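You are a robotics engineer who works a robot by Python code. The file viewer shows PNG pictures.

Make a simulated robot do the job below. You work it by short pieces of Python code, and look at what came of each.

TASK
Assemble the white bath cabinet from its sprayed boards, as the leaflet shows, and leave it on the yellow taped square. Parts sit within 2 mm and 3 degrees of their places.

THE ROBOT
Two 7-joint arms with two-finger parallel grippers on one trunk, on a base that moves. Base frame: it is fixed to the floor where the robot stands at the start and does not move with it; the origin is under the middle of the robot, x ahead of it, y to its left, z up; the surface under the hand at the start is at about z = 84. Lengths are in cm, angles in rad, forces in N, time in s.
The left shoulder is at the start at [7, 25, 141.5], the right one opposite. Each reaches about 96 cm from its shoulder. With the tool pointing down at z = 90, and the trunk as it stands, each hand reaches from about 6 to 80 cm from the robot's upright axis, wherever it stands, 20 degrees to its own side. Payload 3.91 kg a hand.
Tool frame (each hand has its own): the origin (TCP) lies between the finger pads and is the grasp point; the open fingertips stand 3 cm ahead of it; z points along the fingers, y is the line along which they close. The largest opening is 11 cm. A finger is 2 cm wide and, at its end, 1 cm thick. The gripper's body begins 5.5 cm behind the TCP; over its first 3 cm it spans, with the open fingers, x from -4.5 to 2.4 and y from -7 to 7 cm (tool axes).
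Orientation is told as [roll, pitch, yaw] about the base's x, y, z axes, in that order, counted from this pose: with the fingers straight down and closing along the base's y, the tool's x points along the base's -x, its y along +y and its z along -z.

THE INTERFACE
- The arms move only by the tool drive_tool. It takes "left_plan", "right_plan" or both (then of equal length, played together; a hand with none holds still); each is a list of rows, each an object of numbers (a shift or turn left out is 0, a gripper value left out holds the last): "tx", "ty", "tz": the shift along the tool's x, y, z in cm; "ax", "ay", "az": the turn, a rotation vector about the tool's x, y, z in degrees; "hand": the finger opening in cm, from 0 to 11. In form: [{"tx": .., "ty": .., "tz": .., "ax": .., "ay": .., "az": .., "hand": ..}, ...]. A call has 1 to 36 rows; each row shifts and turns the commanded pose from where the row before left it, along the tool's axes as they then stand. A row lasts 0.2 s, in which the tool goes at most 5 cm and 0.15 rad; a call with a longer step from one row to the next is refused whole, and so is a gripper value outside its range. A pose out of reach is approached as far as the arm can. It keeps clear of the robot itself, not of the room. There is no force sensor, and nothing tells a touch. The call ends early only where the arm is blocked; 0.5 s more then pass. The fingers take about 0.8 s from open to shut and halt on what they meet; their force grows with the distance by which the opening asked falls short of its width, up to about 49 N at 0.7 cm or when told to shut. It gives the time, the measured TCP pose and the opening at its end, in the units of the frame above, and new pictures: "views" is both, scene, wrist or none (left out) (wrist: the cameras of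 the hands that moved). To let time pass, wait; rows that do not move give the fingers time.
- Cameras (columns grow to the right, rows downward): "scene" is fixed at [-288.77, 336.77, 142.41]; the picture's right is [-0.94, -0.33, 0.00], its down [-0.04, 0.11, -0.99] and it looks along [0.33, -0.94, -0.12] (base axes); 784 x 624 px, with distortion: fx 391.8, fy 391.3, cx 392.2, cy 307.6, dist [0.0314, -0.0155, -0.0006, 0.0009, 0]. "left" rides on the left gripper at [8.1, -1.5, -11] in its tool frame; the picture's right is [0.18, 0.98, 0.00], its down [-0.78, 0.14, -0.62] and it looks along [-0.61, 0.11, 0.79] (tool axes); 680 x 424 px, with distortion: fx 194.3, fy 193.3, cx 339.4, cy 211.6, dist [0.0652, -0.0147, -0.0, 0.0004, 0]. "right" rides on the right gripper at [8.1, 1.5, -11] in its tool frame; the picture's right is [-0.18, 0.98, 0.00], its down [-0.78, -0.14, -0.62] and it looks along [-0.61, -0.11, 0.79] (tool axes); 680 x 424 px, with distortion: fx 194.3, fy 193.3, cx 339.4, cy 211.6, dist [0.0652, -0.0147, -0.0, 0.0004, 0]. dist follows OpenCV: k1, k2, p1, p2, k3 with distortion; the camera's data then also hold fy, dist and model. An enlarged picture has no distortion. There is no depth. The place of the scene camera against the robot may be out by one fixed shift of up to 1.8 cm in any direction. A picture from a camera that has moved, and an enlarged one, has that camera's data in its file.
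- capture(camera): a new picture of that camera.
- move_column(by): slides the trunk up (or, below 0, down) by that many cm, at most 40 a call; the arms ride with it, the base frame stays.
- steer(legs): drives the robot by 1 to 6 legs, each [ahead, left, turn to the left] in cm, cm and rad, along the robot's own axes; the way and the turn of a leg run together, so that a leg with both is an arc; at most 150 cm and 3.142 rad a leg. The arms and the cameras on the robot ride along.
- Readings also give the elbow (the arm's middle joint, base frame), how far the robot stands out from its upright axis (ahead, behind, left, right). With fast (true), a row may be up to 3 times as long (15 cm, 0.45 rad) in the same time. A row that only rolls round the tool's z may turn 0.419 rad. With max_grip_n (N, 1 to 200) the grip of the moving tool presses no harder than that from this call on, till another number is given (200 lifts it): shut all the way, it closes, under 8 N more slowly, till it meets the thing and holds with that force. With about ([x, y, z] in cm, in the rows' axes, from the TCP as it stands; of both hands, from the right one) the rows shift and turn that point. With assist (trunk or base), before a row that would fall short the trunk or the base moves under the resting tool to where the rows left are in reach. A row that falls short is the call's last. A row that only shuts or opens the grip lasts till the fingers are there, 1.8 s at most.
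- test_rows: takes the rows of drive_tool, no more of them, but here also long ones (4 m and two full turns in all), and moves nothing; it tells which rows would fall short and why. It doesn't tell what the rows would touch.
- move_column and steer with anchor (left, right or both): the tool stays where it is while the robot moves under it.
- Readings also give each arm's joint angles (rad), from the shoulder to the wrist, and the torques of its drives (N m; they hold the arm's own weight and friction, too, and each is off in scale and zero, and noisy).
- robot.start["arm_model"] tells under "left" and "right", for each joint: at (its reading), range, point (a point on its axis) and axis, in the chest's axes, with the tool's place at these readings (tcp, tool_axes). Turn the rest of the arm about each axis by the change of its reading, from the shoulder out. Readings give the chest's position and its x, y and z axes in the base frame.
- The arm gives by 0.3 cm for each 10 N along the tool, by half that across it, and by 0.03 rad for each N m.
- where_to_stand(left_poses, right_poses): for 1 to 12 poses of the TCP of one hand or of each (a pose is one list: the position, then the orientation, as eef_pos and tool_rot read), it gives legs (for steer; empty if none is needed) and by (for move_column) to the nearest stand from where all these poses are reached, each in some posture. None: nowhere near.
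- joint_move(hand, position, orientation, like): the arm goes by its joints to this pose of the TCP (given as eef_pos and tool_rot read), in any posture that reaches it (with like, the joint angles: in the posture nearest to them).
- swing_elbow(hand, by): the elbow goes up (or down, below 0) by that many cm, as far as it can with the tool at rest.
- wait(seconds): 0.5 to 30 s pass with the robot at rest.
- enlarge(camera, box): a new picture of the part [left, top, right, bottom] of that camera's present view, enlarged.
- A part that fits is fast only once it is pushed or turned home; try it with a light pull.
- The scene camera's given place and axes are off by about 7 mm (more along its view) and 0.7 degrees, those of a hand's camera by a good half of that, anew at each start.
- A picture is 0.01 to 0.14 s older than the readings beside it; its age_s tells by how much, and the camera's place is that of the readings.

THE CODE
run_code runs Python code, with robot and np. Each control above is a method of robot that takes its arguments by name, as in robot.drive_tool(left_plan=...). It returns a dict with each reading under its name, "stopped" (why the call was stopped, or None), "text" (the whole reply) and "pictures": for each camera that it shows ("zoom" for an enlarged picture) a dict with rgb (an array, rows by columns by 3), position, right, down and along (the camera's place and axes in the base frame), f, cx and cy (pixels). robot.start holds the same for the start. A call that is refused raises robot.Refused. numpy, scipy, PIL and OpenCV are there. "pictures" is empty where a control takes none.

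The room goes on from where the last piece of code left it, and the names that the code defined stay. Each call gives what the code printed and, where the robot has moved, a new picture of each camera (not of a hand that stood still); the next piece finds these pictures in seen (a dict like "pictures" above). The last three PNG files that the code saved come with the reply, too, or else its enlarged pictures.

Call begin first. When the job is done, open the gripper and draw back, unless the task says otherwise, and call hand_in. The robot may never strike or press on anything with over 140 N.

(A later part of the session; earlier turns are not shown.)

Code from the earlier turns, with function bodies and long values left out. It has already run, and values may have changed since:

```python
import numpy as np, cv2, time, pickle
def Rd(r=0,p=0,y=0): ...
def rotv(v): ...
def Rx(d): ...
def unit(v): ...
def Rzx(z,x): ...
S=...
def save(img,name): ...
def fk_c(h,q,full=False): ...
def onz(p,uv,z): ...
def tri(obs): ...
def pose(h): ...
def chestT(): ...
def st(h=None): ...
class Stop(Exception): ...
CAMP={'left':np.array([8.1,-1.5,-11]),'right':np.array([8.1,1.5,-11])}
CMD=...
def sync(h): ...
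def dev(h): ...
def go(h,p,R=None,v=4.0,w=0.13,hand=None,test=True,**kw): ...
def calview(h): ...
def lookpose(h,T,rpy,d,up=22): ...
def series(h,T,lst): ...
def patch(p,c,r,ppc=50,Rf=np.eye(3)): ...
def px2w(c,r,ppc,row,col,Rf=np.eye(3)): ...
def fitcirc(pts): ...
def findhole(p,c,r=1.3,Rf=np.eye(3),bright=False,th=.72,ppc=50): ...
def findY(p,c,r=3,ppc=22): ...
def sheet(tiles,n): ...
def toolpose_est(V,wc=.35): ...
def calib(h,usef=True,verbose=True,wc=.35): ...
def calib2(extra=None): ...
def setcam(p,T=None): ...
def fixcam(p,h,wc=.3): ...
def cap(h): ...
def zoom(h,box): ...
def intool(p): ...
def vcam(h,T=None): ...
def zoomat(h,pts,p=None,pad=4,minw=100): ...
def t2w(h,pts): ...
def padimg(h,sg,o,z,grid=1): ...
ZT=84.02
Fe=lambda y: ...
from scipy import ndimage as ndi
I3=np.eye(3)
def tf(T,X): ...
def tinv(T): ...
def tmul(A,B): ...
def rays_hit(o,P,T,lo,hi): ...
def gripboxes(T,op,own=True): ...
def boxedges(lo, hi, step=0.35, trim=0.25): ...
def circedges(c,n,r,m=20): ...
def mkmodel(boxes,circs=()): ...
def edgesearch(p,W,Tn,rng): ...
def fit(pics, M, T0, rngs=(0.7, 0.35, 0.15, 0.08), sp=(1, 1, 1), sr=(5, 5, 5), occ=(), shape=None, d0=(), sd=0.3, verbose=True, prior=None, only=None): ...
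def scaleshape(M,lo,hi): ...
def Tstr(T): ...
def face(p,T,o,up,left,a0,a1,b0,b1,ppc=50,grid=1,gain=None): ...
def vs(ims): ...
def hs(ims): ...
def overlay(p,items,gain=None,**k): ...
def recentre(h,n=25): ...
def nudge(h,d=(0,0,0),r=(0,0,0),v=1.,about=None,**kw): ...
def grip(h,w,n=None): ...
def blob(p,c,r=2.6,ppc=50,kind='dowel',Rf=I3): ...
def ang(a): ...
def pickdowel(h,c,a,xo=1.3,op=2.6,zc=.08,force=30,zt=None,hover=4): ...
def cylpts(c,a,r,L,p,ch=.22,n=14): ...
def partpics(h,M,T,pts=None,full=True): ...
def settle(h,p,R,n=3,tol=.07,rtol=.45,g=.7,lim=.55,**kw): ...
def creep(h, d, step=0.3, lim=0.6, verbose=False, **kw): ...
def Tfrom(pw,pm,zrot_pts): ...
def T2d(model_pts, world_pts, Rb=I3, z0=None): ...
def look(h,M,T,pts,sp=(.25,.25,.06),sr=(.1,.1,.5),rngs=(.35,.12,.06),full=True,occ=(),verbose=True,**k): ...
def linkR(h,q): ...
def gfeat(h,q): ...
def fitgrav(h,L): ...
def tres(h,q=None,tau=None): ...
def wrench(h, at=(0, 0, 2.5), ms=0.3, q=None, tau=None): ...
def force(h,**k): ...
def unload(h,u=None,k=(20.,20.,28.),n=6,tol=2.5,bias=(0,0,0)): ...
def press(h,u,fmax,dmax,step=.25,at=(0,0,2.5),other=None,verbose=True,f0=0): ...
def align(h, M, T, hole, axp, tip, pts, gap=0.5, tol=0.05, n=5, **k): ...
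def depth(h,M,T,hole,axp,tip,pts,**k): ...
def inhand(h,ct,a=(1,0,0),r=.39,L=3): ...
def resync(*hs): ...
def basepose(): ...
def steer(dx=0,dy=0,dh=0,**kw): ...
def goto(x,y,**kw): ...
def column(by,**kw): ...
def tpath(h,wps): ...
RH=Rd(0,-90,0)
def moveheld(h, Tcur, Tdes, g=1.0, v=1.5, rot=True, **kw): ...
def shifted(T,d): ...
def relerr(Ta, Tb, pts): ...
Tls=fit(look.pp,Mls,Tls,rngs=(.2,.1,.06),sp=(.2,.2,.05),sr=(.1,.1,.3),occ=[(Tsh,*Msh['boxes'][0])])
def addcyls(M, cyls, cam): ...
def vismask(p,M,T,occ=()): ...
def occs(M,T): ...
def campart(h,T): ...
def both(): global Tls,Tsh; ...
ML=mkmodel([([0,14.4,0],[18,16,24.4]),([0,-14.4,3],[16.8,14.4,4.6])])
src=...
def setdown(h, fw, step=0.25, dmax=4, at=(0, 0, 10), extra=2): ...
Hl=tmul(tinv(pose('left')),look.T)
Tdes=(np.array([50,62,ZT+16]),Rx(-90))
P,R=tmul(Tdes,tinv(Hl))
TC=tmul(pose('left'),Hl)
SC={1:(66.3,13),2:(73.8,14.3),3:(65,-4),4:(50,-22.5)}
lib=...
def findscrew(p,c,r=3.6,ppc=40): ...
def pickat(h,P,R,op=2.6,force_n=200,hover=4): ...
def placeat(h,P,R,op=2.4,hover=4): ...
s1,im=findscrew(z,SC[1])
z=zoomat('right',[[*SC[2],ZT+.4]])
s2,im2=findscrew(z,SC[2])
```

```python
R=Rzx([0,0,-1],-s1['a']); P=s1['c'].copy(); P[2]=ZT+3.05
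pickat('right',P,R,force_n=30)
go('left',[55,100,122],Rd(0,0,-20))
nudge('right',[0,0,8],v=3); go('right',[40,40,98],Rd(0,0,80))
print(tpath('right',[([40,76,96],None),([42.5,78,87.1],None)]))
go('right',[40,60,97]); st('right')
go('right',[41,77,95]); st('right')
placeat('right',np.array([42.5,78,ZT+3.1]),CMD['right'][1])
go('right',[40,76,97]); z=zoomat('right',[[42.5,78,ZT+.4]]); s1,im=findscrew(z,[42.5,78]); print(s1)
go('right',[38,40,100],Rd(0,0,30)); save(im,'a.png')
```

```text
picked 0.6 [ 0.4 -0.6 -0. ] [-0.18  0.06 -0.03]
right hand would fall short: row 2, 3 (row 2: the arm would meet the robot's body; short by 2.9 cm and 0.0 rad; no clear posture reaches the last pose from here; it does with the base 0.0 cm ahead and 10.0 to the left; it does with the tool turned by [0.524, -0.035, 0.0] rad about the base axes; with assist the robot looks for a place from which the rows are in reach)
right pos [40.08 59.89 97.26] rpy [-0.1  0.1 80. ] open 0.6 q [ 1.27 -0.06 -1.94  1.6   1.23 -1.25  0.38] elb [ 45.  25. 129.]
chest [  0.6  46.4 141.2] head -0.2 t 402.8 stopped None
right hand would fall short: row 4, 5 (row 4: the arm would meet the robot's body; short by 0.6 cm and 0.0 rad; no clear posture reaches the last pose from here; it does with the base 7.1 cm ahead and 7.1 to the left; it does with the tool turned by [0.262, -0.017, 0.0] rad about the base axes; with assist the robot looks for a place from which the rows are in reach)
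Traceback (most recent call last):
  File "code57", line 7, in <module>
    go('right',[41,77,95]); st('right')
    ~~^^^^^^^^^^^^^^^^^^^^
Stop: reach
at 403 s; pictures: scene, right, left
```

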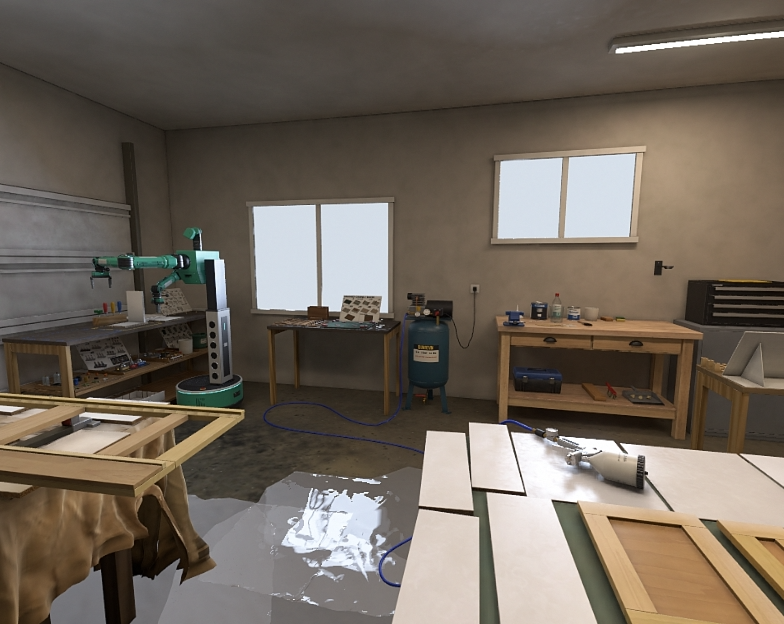

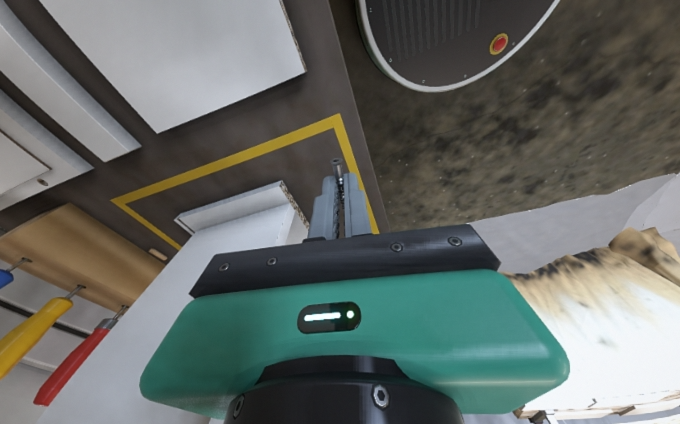

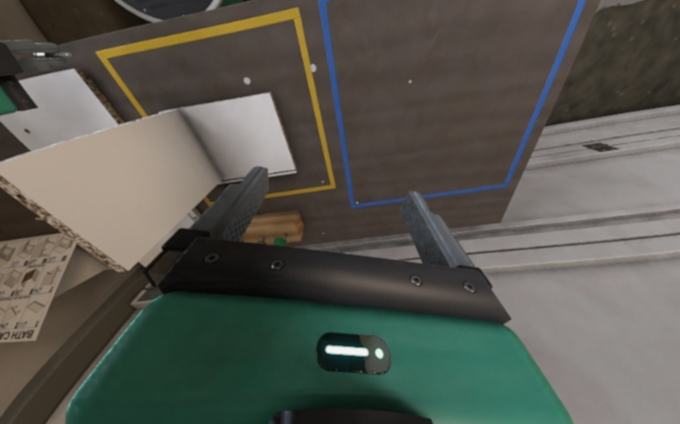

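```python
lib = r'''
OBST={}
OBST['bench']=[((np.zeros(3),I3),[37.4,-37.5,80],[97,150,ZT])]
OBST['wall']=[((np.zeros(3),I3),[-100,-60,0],[150,-39,250]),((np.zeros(3),I3),[99,-60,0],[120,200,250])]
OBST['tools']=[((np.zeros(3),I3),[80,56,84],[87,84,104])]
def boxdist(P,T,lo,hi):
    q=tf(tinv(T),P); return np.linalg.norm(np.maximum(0,np.maximum(np.array(lo)-q,q-np.array(hi))),axis=1)
def armspheres(h,q=None,T=None):
    q=S[h+'_joint angles'] if q is None else q; c,C=chestT(); P,RR,pts,axs=fk_c(h,q,True); pts=pts@C.T+c
    if T is None: T=(c+C@P,C@RR)
    out=[]
    for a,b,r in((pts[1],pts[3],6.5),(pts[3],pts[4],6.5),(pts[4],pts[5],5)):
        out+=[(*(a+(b-a)*t),r) for t in np.linspace(0,1,8)]
    return np.vstack([out,handspheres(h,T)])
def handspheres(h,T):
    L=[(0,0,-19,5.3),(0,0,-14,4.3),(*CAMP[h]*[1,1,1.05],2.6)]+[(x,y,z,1.6) for x in(-3,.9) for y in(-5.5,-2,2,5.5) for z in(-7.1,-10)]
    L=np.array(L,float); return np.c_[tf(T,L[:,:3]),L[:,3]]
def clearance(h,q=None,T=None,sp=None):
    sp=armspheres(h,q,T) if sp is None else sp
    return {k:round(min((boxdist(sp[:,:3],*b)-sp[:,3]).min() for b in v),1) for k,v in OBST.items()}
def armgap():
    a=armspheres('left');b=armspheres('right'); return round((np.linalg.norm(a[:,None,:3]-b[None,:,:3],axis=2)-a[:,None,3]-b[None,:,3]).min(),1)
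def cl(h=None):
    for hh in([h] if h else['left','right']): print(' clear',hh,{k:float(v) for k,v in clearance(hh).items()},'arms',armgap())
'''
open('lib23.py','w').write(lib); exec(lib)
OBST['cab']=occs(ML,TC); cl()
nudge('right',[-2,0,0]); goto(0,64); cl(); st()
go('right',[40,78,93]); cl('right')
placeat('right',np.array([42,78,ZT+3.1]),CMD['right'][1]); cl('right')
go('right',[39,76,97]); z=zoomat('right',[[42,78,ZT+.4]]); s1,im=findscrew(z,[42,78]); print(s1)
go('right',[36,42,100],Rd(0,0,30)); save(im,'a.png')
```

```text
clear left {'bench': 43.9, 'wall': 38.3, 'tools': 35.1, 'cab': 29.3} arms 30.7
 clear right {'bench': 18.7, 'wall': 47.7, 'tools': 32.8, 'cab': 3.9} arms 30.7
base [ 0.08  64.45  -0.001] None
 clear left {'bench': 43.9, 'wall': 37.9, 'tools': 43.3, 'cab': 46.1} arms 29.1
 clear right {'bench': 18.8, 'wall': 47.3, 'tools': 34.4, 'cab': 5.8} arms 29.1
left pos [ 55.19 118.23 122.14] rpy [ -0.1  -0.1 -20. ] open 11.0 q [ 1.5   1.33 -1.48  1.65  1.56 -1.59 -0.04] elb [ 19. 127. 141.]
right pos [38.48 77.95 97.04] rpy [-0.1  0.2 80.2] open 0.6 q [ 1.27 -0.07 -1.96  1.65  1.22 -1.25  0.44] elb [ 45.  43. 128.]
chest [  1.   64.4 141.3] head -0.1 t 405.7 stopped None
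 clear right {'bench': 14.7, 'wall': 48.3, 'tools': 33.0, 'cab': 3.7} arms 32.9
 clear right {'bench': 12.9, 'wall': 47.9, 'tools': 30.6, 'cab': 1.9} arms 34.4
None
at 415 s; pictures: scene, right, left, a.png
```

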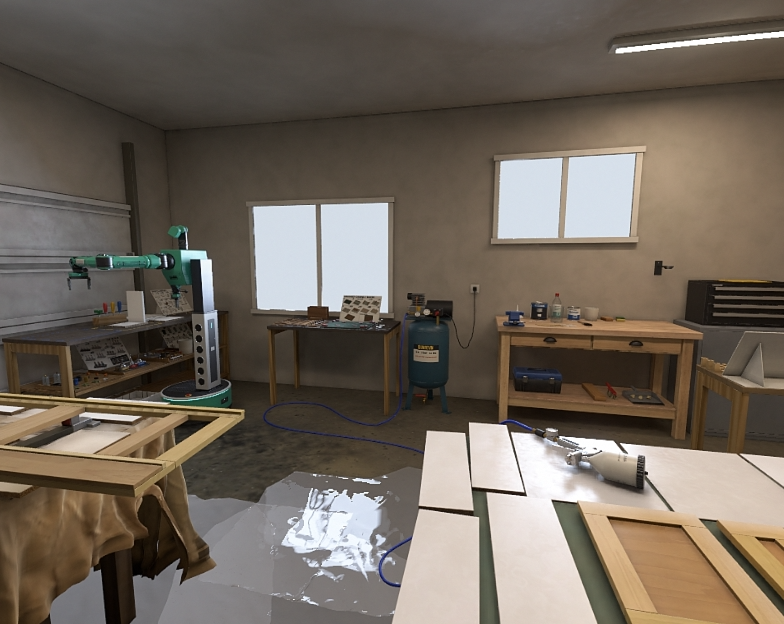

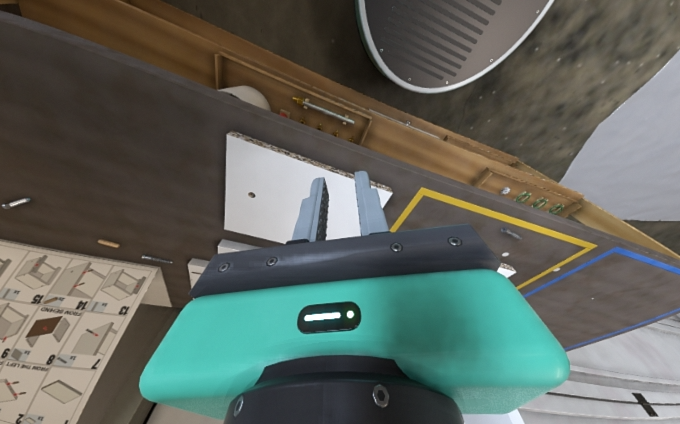

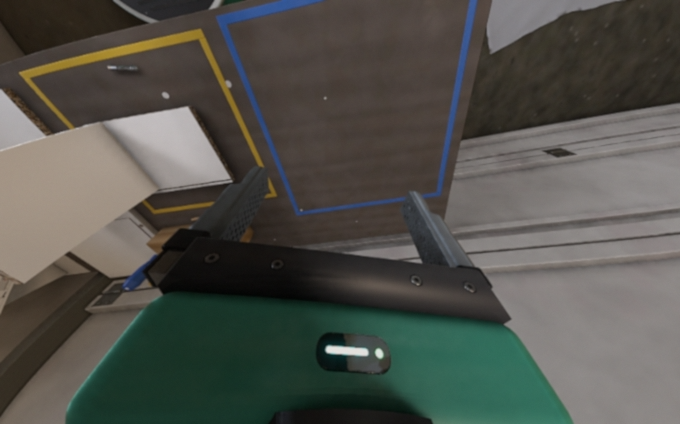

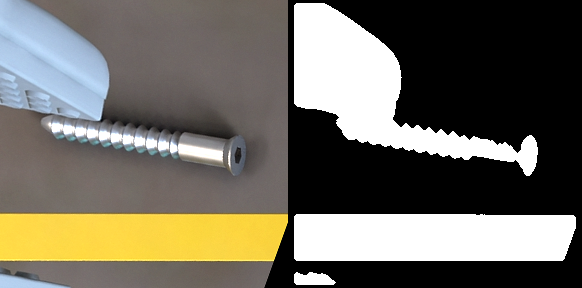

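```python
go('left',[62,98,116],Rd(0,-20,-30),hand=11)
P,R=lookpose('left',[84,74,95],(0,-35,-25),27,22); print(P); go('left',P,R); cl('left')
za=zoomat('left',[[80,60,88],[88,60,104],[80,84,88],[88,84,104]])
P,R=lookpose('left',[84,74,95],(0,-35,-75),30,22); print(P); print(tpath('left',[(P,R)]))
go('left',P+[-5,0,0],R); cl('left')
zb=zoomat('left',[[80,60,88],[88,60,104],[80,84,88],[88,84,104]])
def gridim(p,s=1.5,step=50):
    im=overlay(p,[],s=s)
    for u in range(0,p['rgb'].shape[1],step):
        for v in range(0,p['rgb'].shape[0],step):
            cv2.drawMarker(im,(int(u*s),int(v*s)),(0,255,255),0,5,1)
        cv2.putText(im,str(u),(int(u*s)+2,11),0,.4,(0,255,255),1)
    for v in range(0,p['rgb'].shape[0],step): cv2.putText(im,str(v),(2,int(v*s)-2),0,.4,(0,255,255),1)
    return im
save(za['rgb'],'a.png'); save(zb['rgb'],'b.png')
```

```text
[ 76.857  77.516 107.671]
 clear left {'bench': 25.9, 'wall': 20.1, 'tools': 9.1, 'cab': 6.4} arms 37.0
[ 81.357  83.937 109.564]
every row is in reach
 clear left {'bench': 28.1, 'wall': 16.5, 'tools': 10.9, 'cab': 15.9} arms 37.0
at 422 s; pictures: scene, left, a.png, b.png
```

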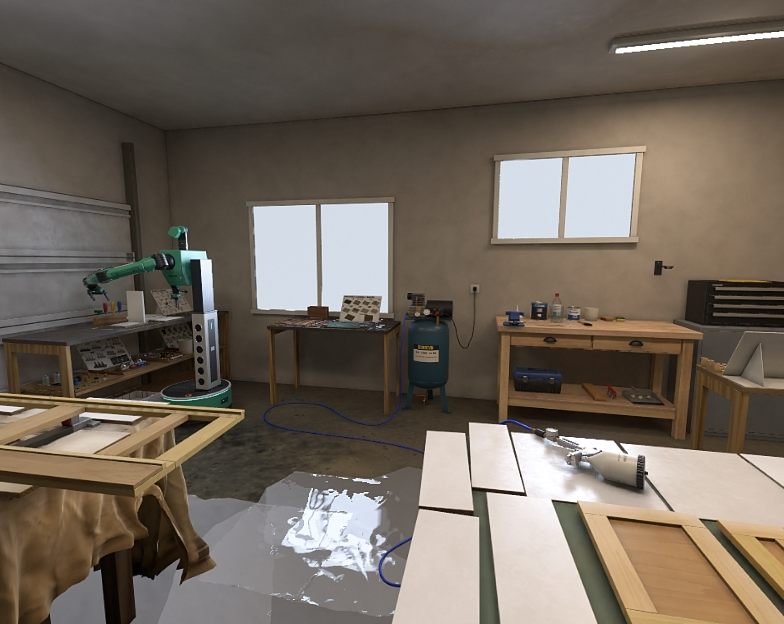

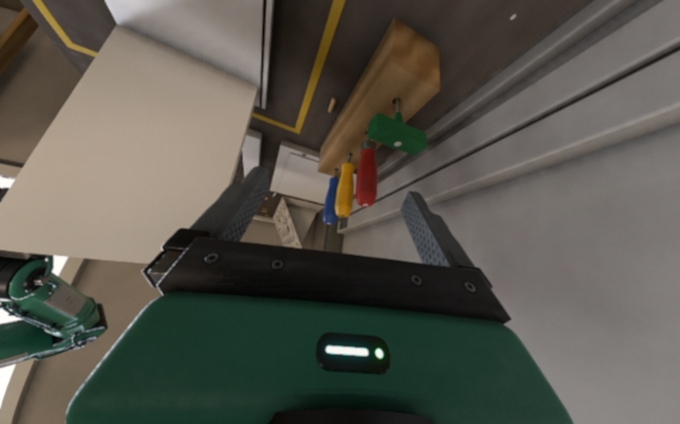

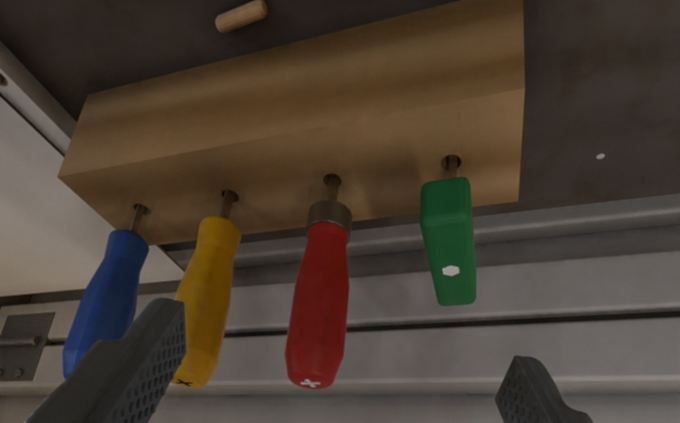

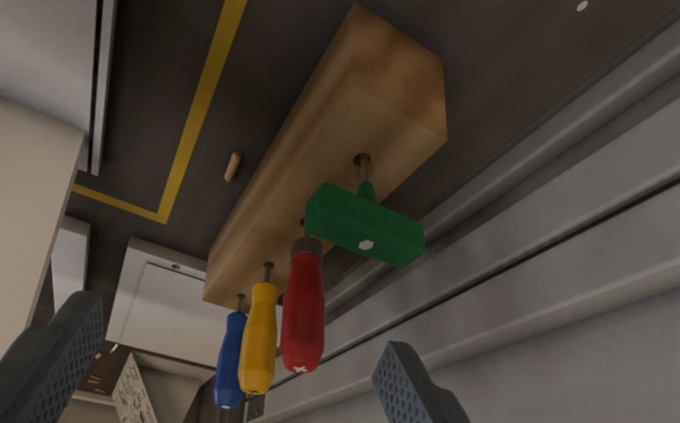

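```python
for n,a,b in [('green hole',(451,162),(362,159)),('green top',(451,270),(366,245)),('red top',(310,383),(300,369)),('yel top',(183,381),(256,391)),('yel hole',(229,194),(269,264)),('blue hole',(141,209),(241,296)),('block c1',(525,89),(349,84)),('block c2',(518,201),(447,139)),('block c3',(59,177),(203,299))]:
    print(n,*tri([(za,a),(zb,b)]))
print(onz(zb,[[226,406]],104.3))
print(onz(za,[[242,16]],ZT+.4))
Tk=(np.array([84,80.5,0]),I3)
z=zoomat('left',[[80,80,94],[89,80,98]]); save(overlay(z,[]),'a.png')
```

```text
green hole [84.467 79.074 90.983] [0.056 0.056]
green top [84.75  79.267 97.624] [0.06 0.06]
red top [ 84.671  72.509 103.611] [0.023 0.023]
yel top [ 84.804  64.768 103.361] [0.035 0.035]
yel hole [84.591 65.218 90.715] [0.053 0.053]
blue hole [84.486 58.538 90.946] [0.043 0.043]
block c1 [80.767 82.645 91.243] [0.001 0.001]
block c2 [87.898 82.638 91.056] [0.024 0.024]
block c3 [81.191 54.899 90.687] [0.007 0.007]
[ 83.48  61.12 104.3 ]
[78.797 68.206 84.42 ]
at 422 s; pictures: a.png
```

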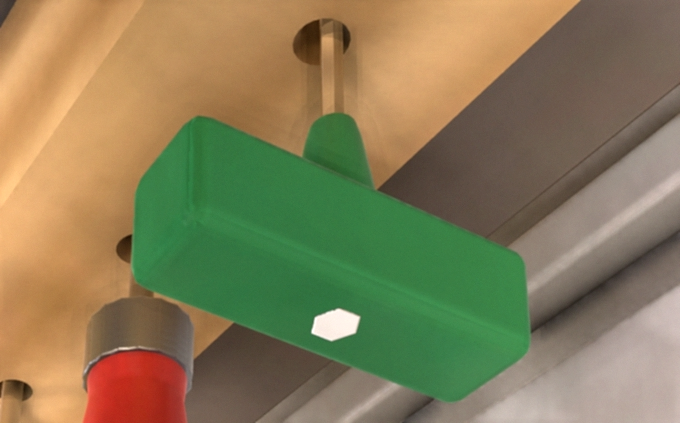

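```python
go('left',[58,98,112],Rd(0,-10,-80)); go('left',[42,88,104],Rd(0,0,-95),hand=4); go('left',[42,74,93],Rd(0,0,-100)); cl('left')
lib = r'''
def scrpts(tip,a,p):
    a=unit(a); tip=np.array(tip,float); d=tip-a*2.5-p['position']; d=unit(d-a*(d@a)); s=np.cross(a,d); out=[]
    for t,r in[(0,.08),(.15,.17)]+[(t,.35) for t in np.arange(.5,4.8,.3)]+[(4.9,.5),(5,.5)]: out+=[tip-a*t+s*r,tip-a*t-s*r]
    return np.vstack([out,circedges(tip-a*5,a,.5,16)[0]])
def pickscrew(h,c,a,xt=3.6,op=3.2,hover=4):
    # xt: place of the tip along the tool's x
    a=unit([a[0],a[1],0]); tip=np.array([c[0],c[1],ZT+.4])+a*2.5; R=Rzx([0,0,-1],a)
    P=tip-a*xt; P[2]=ZT+3+hover; go(h,P-a*2.5,R,hand=op+1.5)
    z=zoomat(h,[tip-a*2.5]); s,im=findscrew(z,tip-a*2.5); pickscrew.im=im; print(s)
    if s is None or abs(s['L']-5.1)>.35 or s['a']@a<.9: raise Stop('screw not found')
    a=s['a']; R=Rzx([0,0,-1],a); P=s['tip']-a*xt; P[2]=ZT+3.0
    go(h,P+[0,0,2],R,hand=op,v=2); settle(h,P+[0,0,.5],R,n=2,v=1); nudge(h,P-pose(h)[0],v=.4); Pm,Rm=pose(h)
    pickscrew.tip=Rm.T@(np.array([*s['tip'][:2],ZT+.34])-Pm); pickscrew.tip[1]=0; F=force(h)
    o=grip(h,0,200); print('opening',o,'tip in tool',pickscrew.tip,F); nudge(h,[0,0,1.5],v=.7)
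    z=intool(zoomat(h,t2w(h,[[1.3,0,2.6]]))); pickscrew.im=hs([im,overlay(z,[scrpts(pickscrew.tip,[1,0,-.03],z)])])
'''
open('lib24.py','w').write(lib); exec(lib)
try: pickscrew('left',[42.15,78],[.17,.98,0])
finally: save(pickscrew.im,'a.png')
```

```text
clear left {'bench': 14.6, 'wall': 50.2, 'tools': 31.2, 'cab': 2.9} arms 19.8
{'tip': array([42.425, 80.18 , 84.44 ]), 'head': array([41.606, 75.472, 84.44 ]), 'c': array([42.016, 77.826, 84.44 ]), 'a': array([0.172, 0.985, 0.   ]), 'L': np.float64(4.778215249109721)}
opening 0.55 tip in tool [3.568 0.    2.624] [ 0.2  0.9 -1.6]
at 434 s; pictures: scene, left, a.png
```

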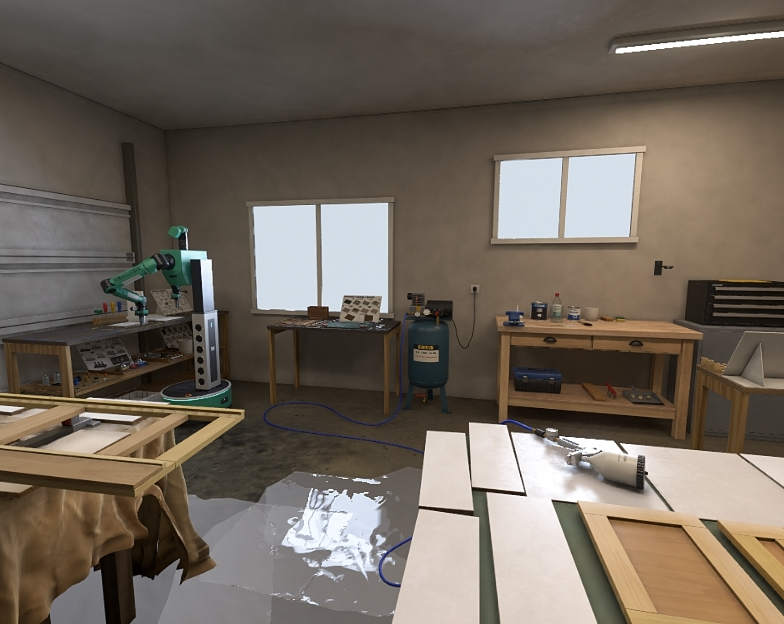

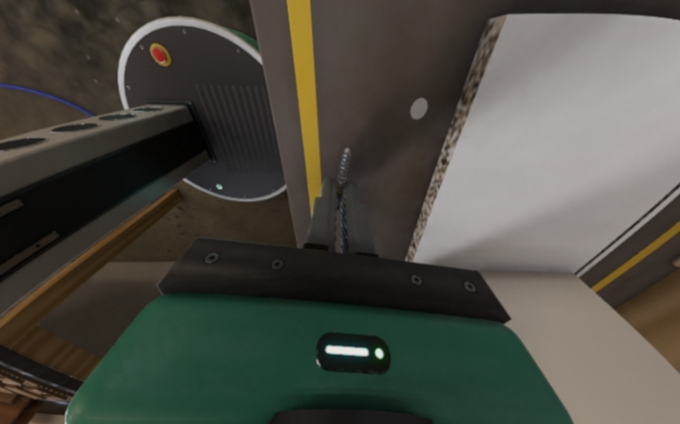

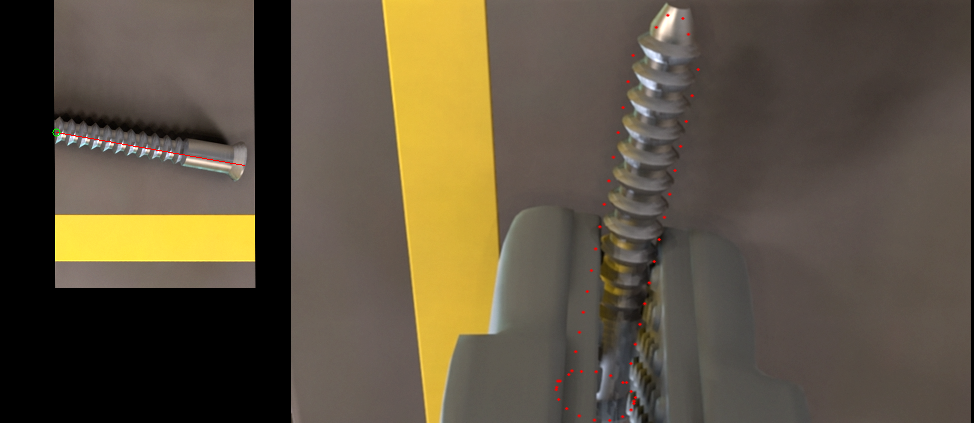

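```python
stip=np.array([3.68,0,2.62])
nudge('left',[-1,0,8],v=3); go('left',[50,104,112],Rd(0,0,-100))
RU=Rx(180)@RH  # level, camera on top
go('right',[36,50,104],Rd(0,-60,10),hand=5)
go('right',[38,58,103],RH); go('right',[40,60,102],Rx(-90)@RH); go('right',[42,64,100],Rx(-179)@RH); st('right'); cl('right')
TC=look('right',ML,TC,[],rngs=(.6,.25,.1),sp=(.4,.4,.06),sr=(.1,.1,.7)); print(Tstr(TC))
g=tf(TC,[1.8,4.4,3.8]); print(g)
print(tpath('right',[(g-[8,0,0],RU),(g,RU),([g[0],g[1],106],RU),([g[0],g[1],106],Rx(90)@RU),([g[0],g[1],106],RH),([g[0],g[1],102.8],RH)]))
save(overlay(look.pp[0],[(ML,TC)]),'a.png')
```

```text
right pos [ 41.91  63.67 100.  ] rpy [-95.3  89.   84.9] open 4.97 q [ 0.57  0.32 -1.82  1.82 -1.06 -1.74 -1.36] elb [ 28.  28. 109.]
chest [  1.   64.  141.2] head -0.1 t 447.2 stopped None
 clear right {'bench': 11.6, 'wall': 60.3, 'tools': 43.9, 'cab': 13.9} arms 35.1
fit shift [-0.17  0.03  0.05] rot [-0.06 -0.03  0.3 ] sd [0.082 0.015 0.036] [0.05 0.09 0.06] n 297 med 0.014 inl 0.99 
[49.91 62.08 99.98] [-90.06  -0.05   0.17]
[51.7   65.881 95.577]
every row is in reach
at 447 s; pictures: scene, right, left, a.png
```

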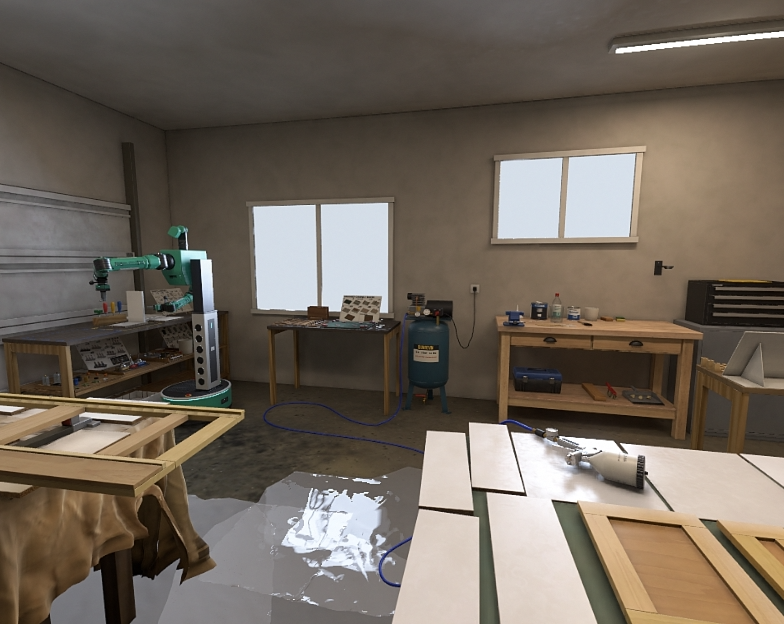

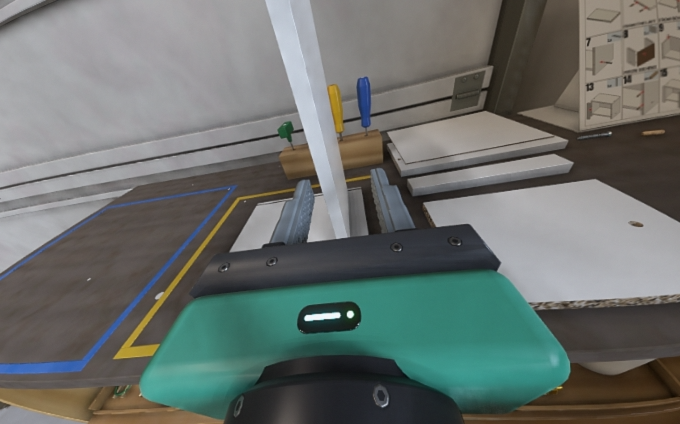

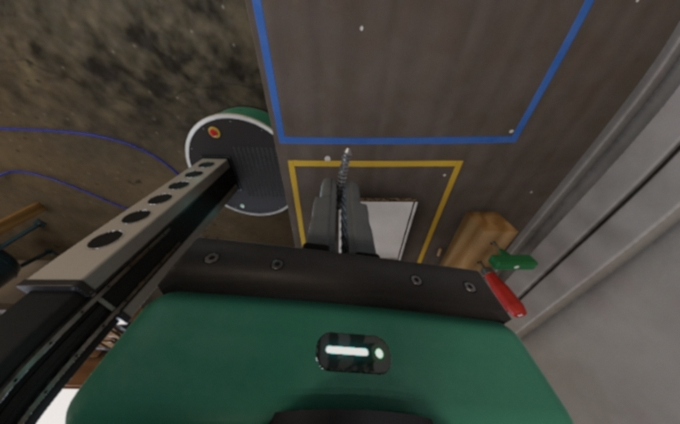

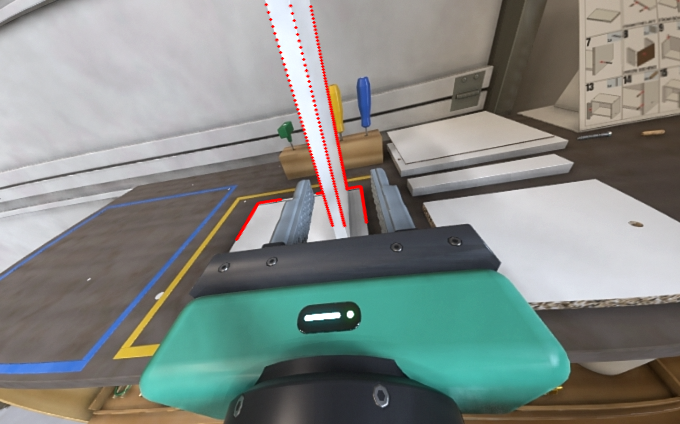

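```python
nudge('right',[-4,0,0],v=2); steer(5,0,0); cl()
g=tf(TC,[4.8,4.4,3.8]); Rg=Rzx(TC[1][:,0]*[1,1,0],[0,0,1])
print(tpath('right',[(g-[10,0,0],Rg),(g,Rg),([g[0],g[1],107],Rg),([g[0],g[1],107],Rx(90)@Rg),([g[0],g[1],107],Rx(180)@Rg),([g[0],g[1],102.8],Rx(180)@Rg)]))
print(settle('right',g-[10,0,0],Rg,n=2)); TC=look('right',ML,TC,[],rngs=(.4,.2,.1),sp=(.3,.3,.06),sr=(.1,.1,.5)); g=tf(TC,[4.8,4.4,3.8])
print(settle('right',g,Rg,v=1.5),force('right')); cl('right')
print(grip('right',0,200),force('right')); Hr=tmul(tinv(pose('right')),TC)
nudge('right',[0,0,3],v=.7); print(wrench('right',at=(0,0,0),ms=2),dev('right'))
T1=look('right',ML,tmul(pose('right'),Hr),[],rngs=(.6,.25,.1),sp=(.3,.3,.3),sr=(1,1,.5)); print(Tstr(T1))
```

```text
base [ 5.035 63.953 -0.002] None
 clear left {'bench': 33.7, 'wall': 37.4, 'tools': 28.4, 'cab': 31.6} arms 36.2
 clear right {'bench': 11.6, 'wall': 59.7, 'tools': 43.0, 'cab': 13.0} arms 36.2
every row is in reach
(array([-0.011,  0.035,  0.17 ]), array([ 0.198, -0.09 ,  0.14 ]))
fit shift [ 0.01 -0.08  0.  ] rot [ 0.05 -0.01 -0.06] sd [0.084 0.014 0.035] [0.06 0.09 0.07] n 229 med 0.015 inl 0.91 
(array([ 0.176, -0.01 , -0.04 ]), array([ 0.195, -0.096,  0.082])) [0.1 0.3 1.3]
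 clear right {'bench': 6.7, 'wall': 50.2, 'tools': 31.2, 'cab': 1.5} arms 34.4
1.58 [ 2.3 -1.   0.5]
(array([-1.074,  0.039,  9.546]), array([ 0.349, -0.67 , -0.06 ])) (array([-0.121,  0.145, -0.033]), array([-0.243,  0.227, -0.025]))
fit shift [-0.15  0.02 -0.1 ] rot [-0.07 -0.01  0.11] sd [0.054 0.023 0.116] [0.14 0.32 0.06] n 126 med 0.007 inl 0.99 
[ 49.81  62.12 103.01] [-90.22   0.11   0.28]
at 459 s; pictures: scene, right, left
```

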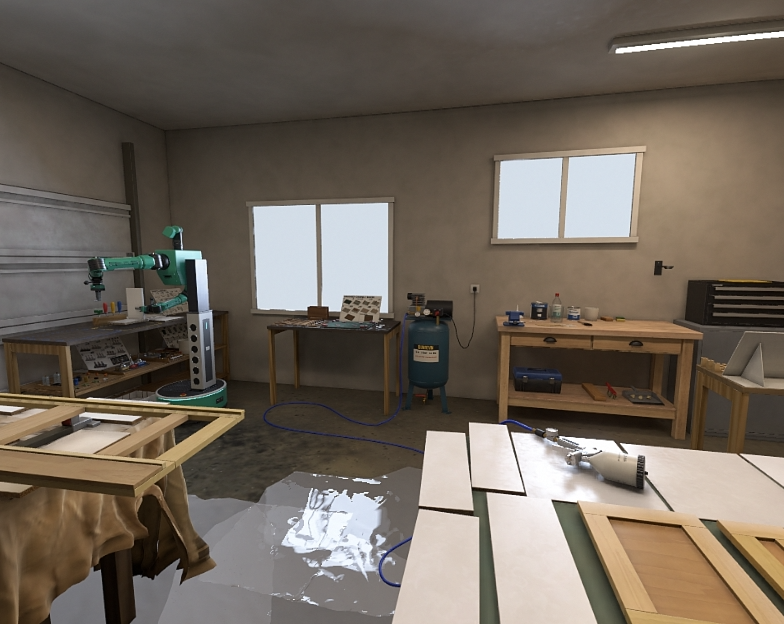

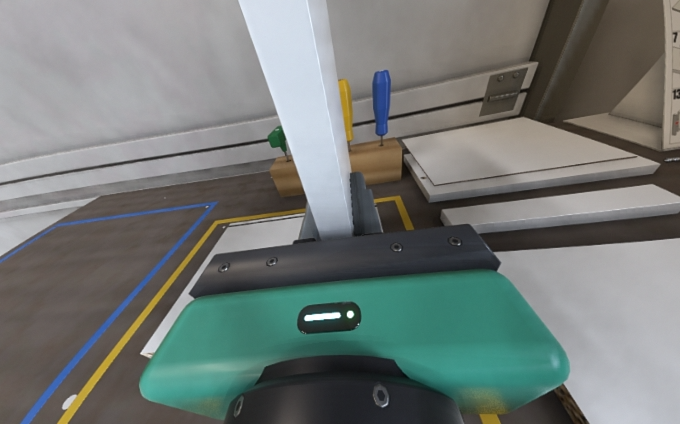

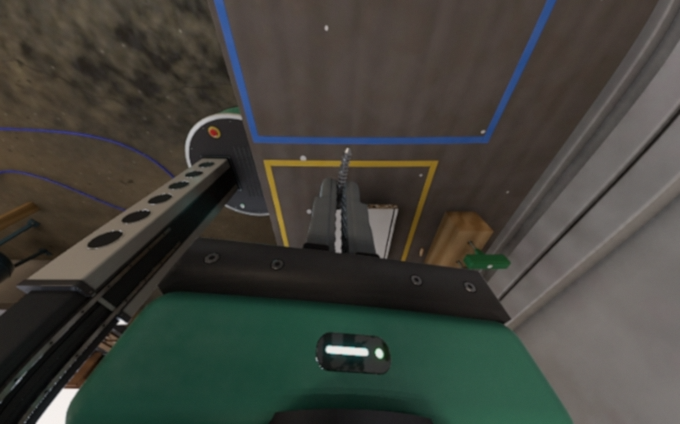

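```python
Hr=tmul(tinv(look.Tt),T1)
P=CMD['right'][0].copy(); P[2]=107; go('right',P,v=2); R0_=CMD['right'][1]
for a in(60,120,180):
    go('right',P,Rx(a)@R0_,w=.07); OBST['cab']=occs(ML,tmul(pose('right'),Hr)); print(a,force('right'),S['right_opening'],np.round(S['right_joint angles'],2)); cl()
go('left',[56,92,124],Rd(0,-25,-90))
T1=look('left',ML,tmul(pose('right'),Hr),[],rngs=(.8,.3,.12),sp=(.3,.3,.3),sr=(1,1.5,.5)); print(Tstr(T1))
Hr=tmul(tinv(pose('right')),T1)
Tdes=(np.array([50,69.6,ZT+14.4]),Rx(90)); P,R=tmul(Tdes,tinv(Hr)); print(settle('right',P+[0,0,.7],R,v=1,rtol=.25))
setdown('right',9.6,at=(0,0,3.5),extra=1); TC=tmul(pose('right'),Hr); print(Tstr(TC),wrench('right',at=(0,0,3.5),ms=2))
OBST['cab']=occs(ML,TC)
```

```text
60 [-1.2 -1.2 10.1] 1.58 [ 0.46  0.3  -1.44  1.86 -1.08 -1.45 -0.58]
 clear left {'bench': 33.7, 'wall': 37.4, 'tools': 28.5, 'cab': 11.6} arms 28.3
 clear right {'bench': 15.1, 'wall': 50.2, 'tools': 31.2, 'cab': 1.4} arms 28.3
120 [-1.4 -0.7  9.2] 1.58 [ 0.32  0.26 -1.28  1.86 -1.16 -1.33  0.4 ]
 clear left {'bench': 33.7, 'wall': 37.3, 'tools': 28.5, 'cab': 22.3} arms 30.7
 clear right {'bench': 15.1, 'wall': 50.1, 'tools': 31.1, 'cab': 1.2} arms 30.7
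180 [-0.7 -0.4  9.4] 1.58 [ 0.21  0.23 -1.16  1.86 -1.23 -1.21  1.4 ]
 clear left {'bench': 33.8, 'wall': 37.4, 'tools': 28.4, 'cab': 28.4} arms 28.3
 clear right {'bench': 12.3, 'wall': 50.2, 'tools': 31.2, 'cab': 1.2} arms 28.3
fit shift [0.03 0.22 0.23] rot [-0.19 -0.05 -0.02] sd [0.031 0.088 0.07 ] [0.19 0.11 0.32] n 193 med 0.029 inl 0.98 
[ 49.83  69.81 102.71] [89.77  0.03 -0.38]
(array([ 0.014, -0.102, -0.045]), array([-0.027, -0.095, -0.137]))
setdown 4 [-1.  -0.9 -9.4] [ 54.77  65.48 102.48]
[50.   69.49 98.41] [90.2  -0.02  0.19] (array([ -0.95 ,  -0.808, -10.293]), array([-0.267, -0.89 ,  0.115]))
at 477 s; pictures: scene, right, left
```

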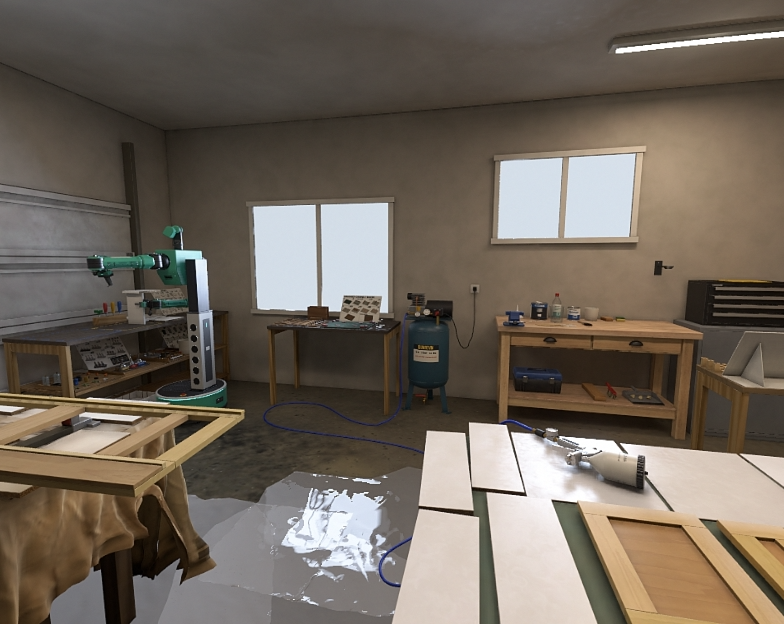

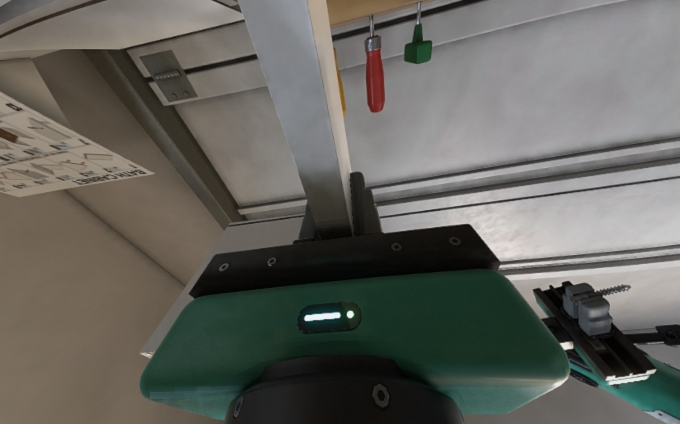

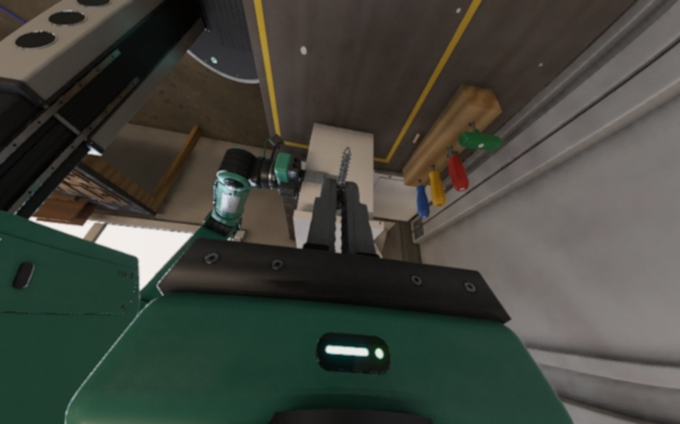

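```python
MLh=mkmodel(ML['boxes'],[([8.5,16,3.8],[0,1,0],.55)])
go('left',[60,72,124],Rd(0,-10,-90)); cl('left')
TC=look('left',ML,TC,[[[0,16,0],[18,16,8]]],rngs=(.4,.2,.08),sp=(.3,.3,.05),sr=(.3,.1,.4)); print(Tstr(TC)); z=look.pp[1]
res,im=findhole(z,tf(TC,[8.5,16,3.8])); print(tf(tinv(TC),res[0]),res[1:])
i0=face(z,TC,[8.5,16,3.8],[0,0,1],[1,0,0],-1.5,1.5,-1.5,1.5,100,.5)
sa=unit([1,0,.033]); hole=np.array([8.5,16,3.8]); axp=np.array([0,-1.,0])
def Rins(phi,a_tool,down=(0,0,-1)):
    R=Rzx([np.cos(np.radians(phi)),np.sin(np.radians(phi)),0],[0,0,-1]); v=np.cross(R@a_tool,down); return rotv(v)@R
Ri=Rins(-80,sa)
go('left',[58,80,126],Rd(0,-50,-85)); go('left',tf(TC,hole)+[0,3,3]-Ri@stip,Ri); cl('left'); st('left')
go('left',tf(TC,hole)+[0,0,1.2]-Ri@stip,Ri,v=1.5)
pts=[[[0,16,0],[18,14,0],[8.5,19,3.8]]]
T1,gap=align('left',ML,TC,hole,axp,stip,pts,gap=.6,tol=.06,sp=(.15,.15,.08),sr=(.2,.15,.3)); cl('left')
z=look.pp[1]; Tt=look.Tt
save(hs([i0,overlay(z,[(ML,T1),scrpts(tf(Tt,stip),Tt[1]@sa,z)],s=1.3,flip=True)]),'a.png')
```

```text
clear left {'bench': 45.6, 'wall': 32.5, 'tools': 29.6, 'cab': 15.7} arms 23.2
fit shift [-0.04 -0.17 -0.05] rot [0.17 0.12 0.  ] sd [0.005 0.009 0.012] [0.04 0.05 0.06] n 508 med 0.015 inl 0.97 
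[49.95 69.34 98.4 ] [90.36  0.1   0.19]
[ 8.414 15.999  3.742] (np.float64(0.4330494098082346), np.float64(1.1627693203088434))
 clear left {'bench': 27.2, 'wall': 35.4, 'tools': 23.1, 'cab': 8.2} arms 11.3
left pos [ 58.21  70.85 121.26] rpy [ -0.7 -87.9 -79.4] open 0.55 q [ 0.7   0.86 -1.    1.96  2.4  -0.48 -1.37] elb [ 31. 118. 121.]
chest [  5.8  64.  141.2] head -0.1 t 483.1 stopped None
  align lat [0.05 0.   0.18] gap 1.39 sd [0.01 0.02 0.02] inl 0.96
  align lat [ 0.05  0.   -0.07] gap 0.53 sd [0.01 0.02 0.02] inl 0.94
  align lat [0.01 0.   0.07] gap 0.47 sd [0.01 0.02 0.02] inl 0.94
  align lat [0.02 0.   0.08] gap 0.48 sd [0.01 0.02 0.02] inl 0.94
  align lat [ 0.03  0.   -0.  ] gap 0.51 sd [0.01 0.02 0.02] inl 0.95
 clear left {'bench': 24.6, 'wall': 35.6, 'tools': 21.5, 'cab': 4.3} arms 7.9
at 486 s; pictures: scene, right, left, a.png
```

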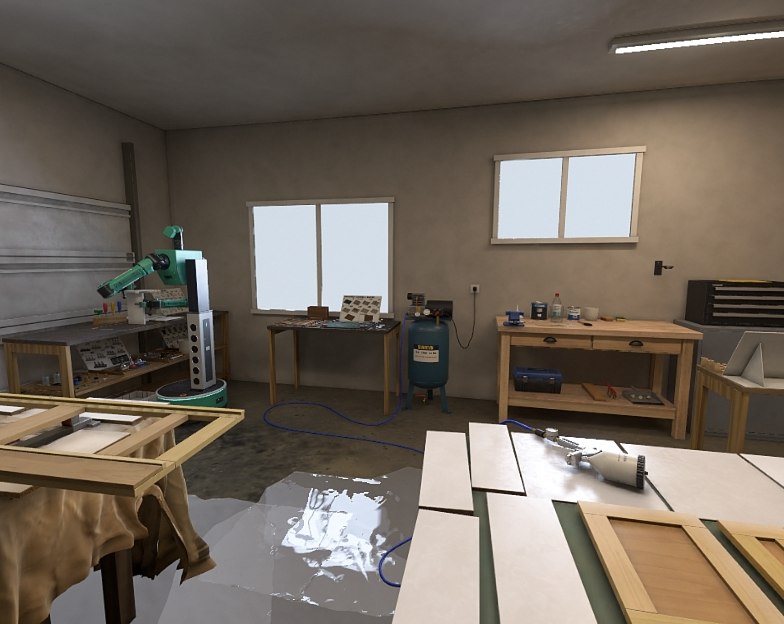

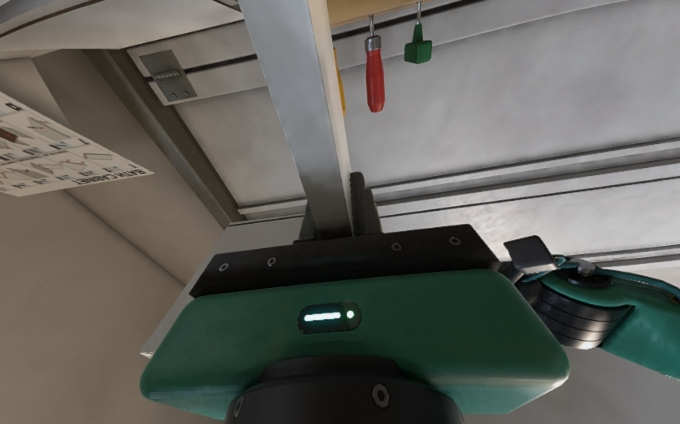

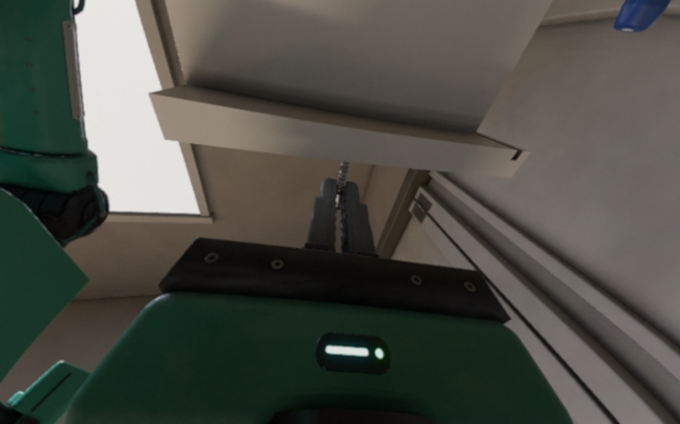

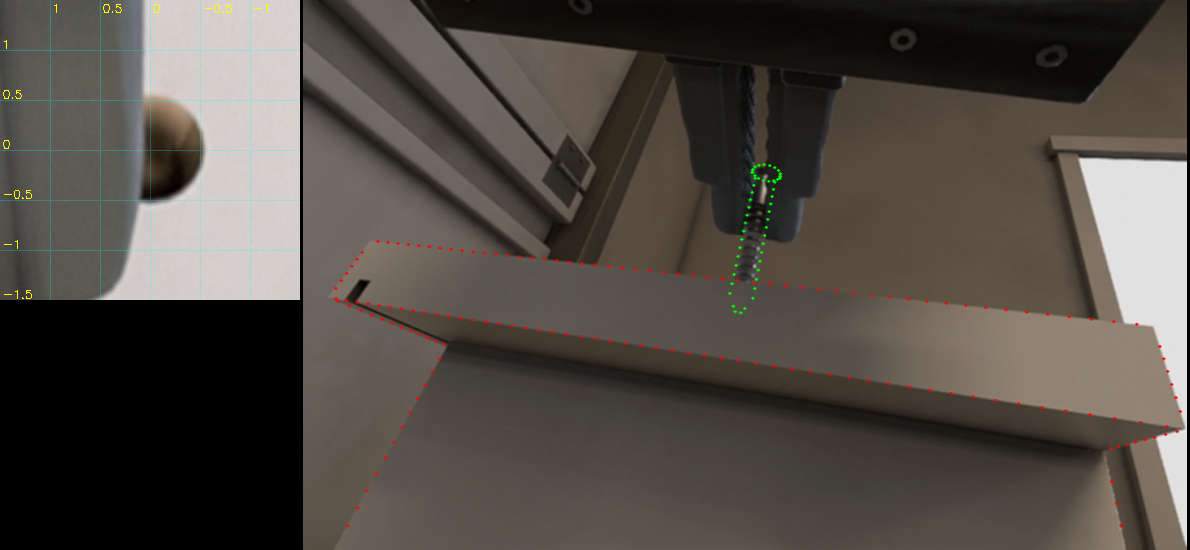

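```python
F0=force('left',at=stip); print(F0)
for i in range(13):
    nudge('left',[0,0,-.25]); F=force('left',at=stip)-F0
    T1,d,lat=depth('left',ML,T1,hole,axp,stip,pts,sp=(.15,.15,.08),sr=(.2,.15,.3)); print(round(d,2),lat,F)
    if F[2]<-7 or d>2.35: break
z=zoomat('left',t2w('left',[[1,0,2.6]])); save(overlay(z,[scrpts(t2w('left',stip),pose('left')[1]@sa,z)],flip=True),'a.png')
```

```text
[-1.5  1.8  0.1]
-0.22 [ 0.04  0.   -0.01] [ 1.3 -1.9 -0.2]
-0.02 [-0.04  0.   -0.01] [ 1.3 -1.8 -0.4]
0.27 [ 0.02  0.   -0.09] [ 1.6 -2.4  0.2]
0.48 [-0.05  0.   -0.03] [ 1.8 -1.6 -0.7]
0.77 [-0.05  0.   -0.09] [ 1.4 -2.7 -0.5]
0.95 [-0.01  0.   -0.08] [ 0.7 -1.6  0.3]
1.23 [ 0.02  0.   -0.06] [ 1.3 -2.6 -0.1]
1.52 [ 0.02  0.   -0.03] [ 0.4 -0.8  0.4]
1.79 [ 0.03  0.   -0.03] [ 2.1 -2.5 -0.6]
1.86 [ 0.01  0.   -0.04] [ 2.1 -1.9 -4.5]
1.9 [-0.01  0.   -0.06] [ 2.2 -2.1 -7.7]
at 491 s; pictures: scene, right, left, a.png
```

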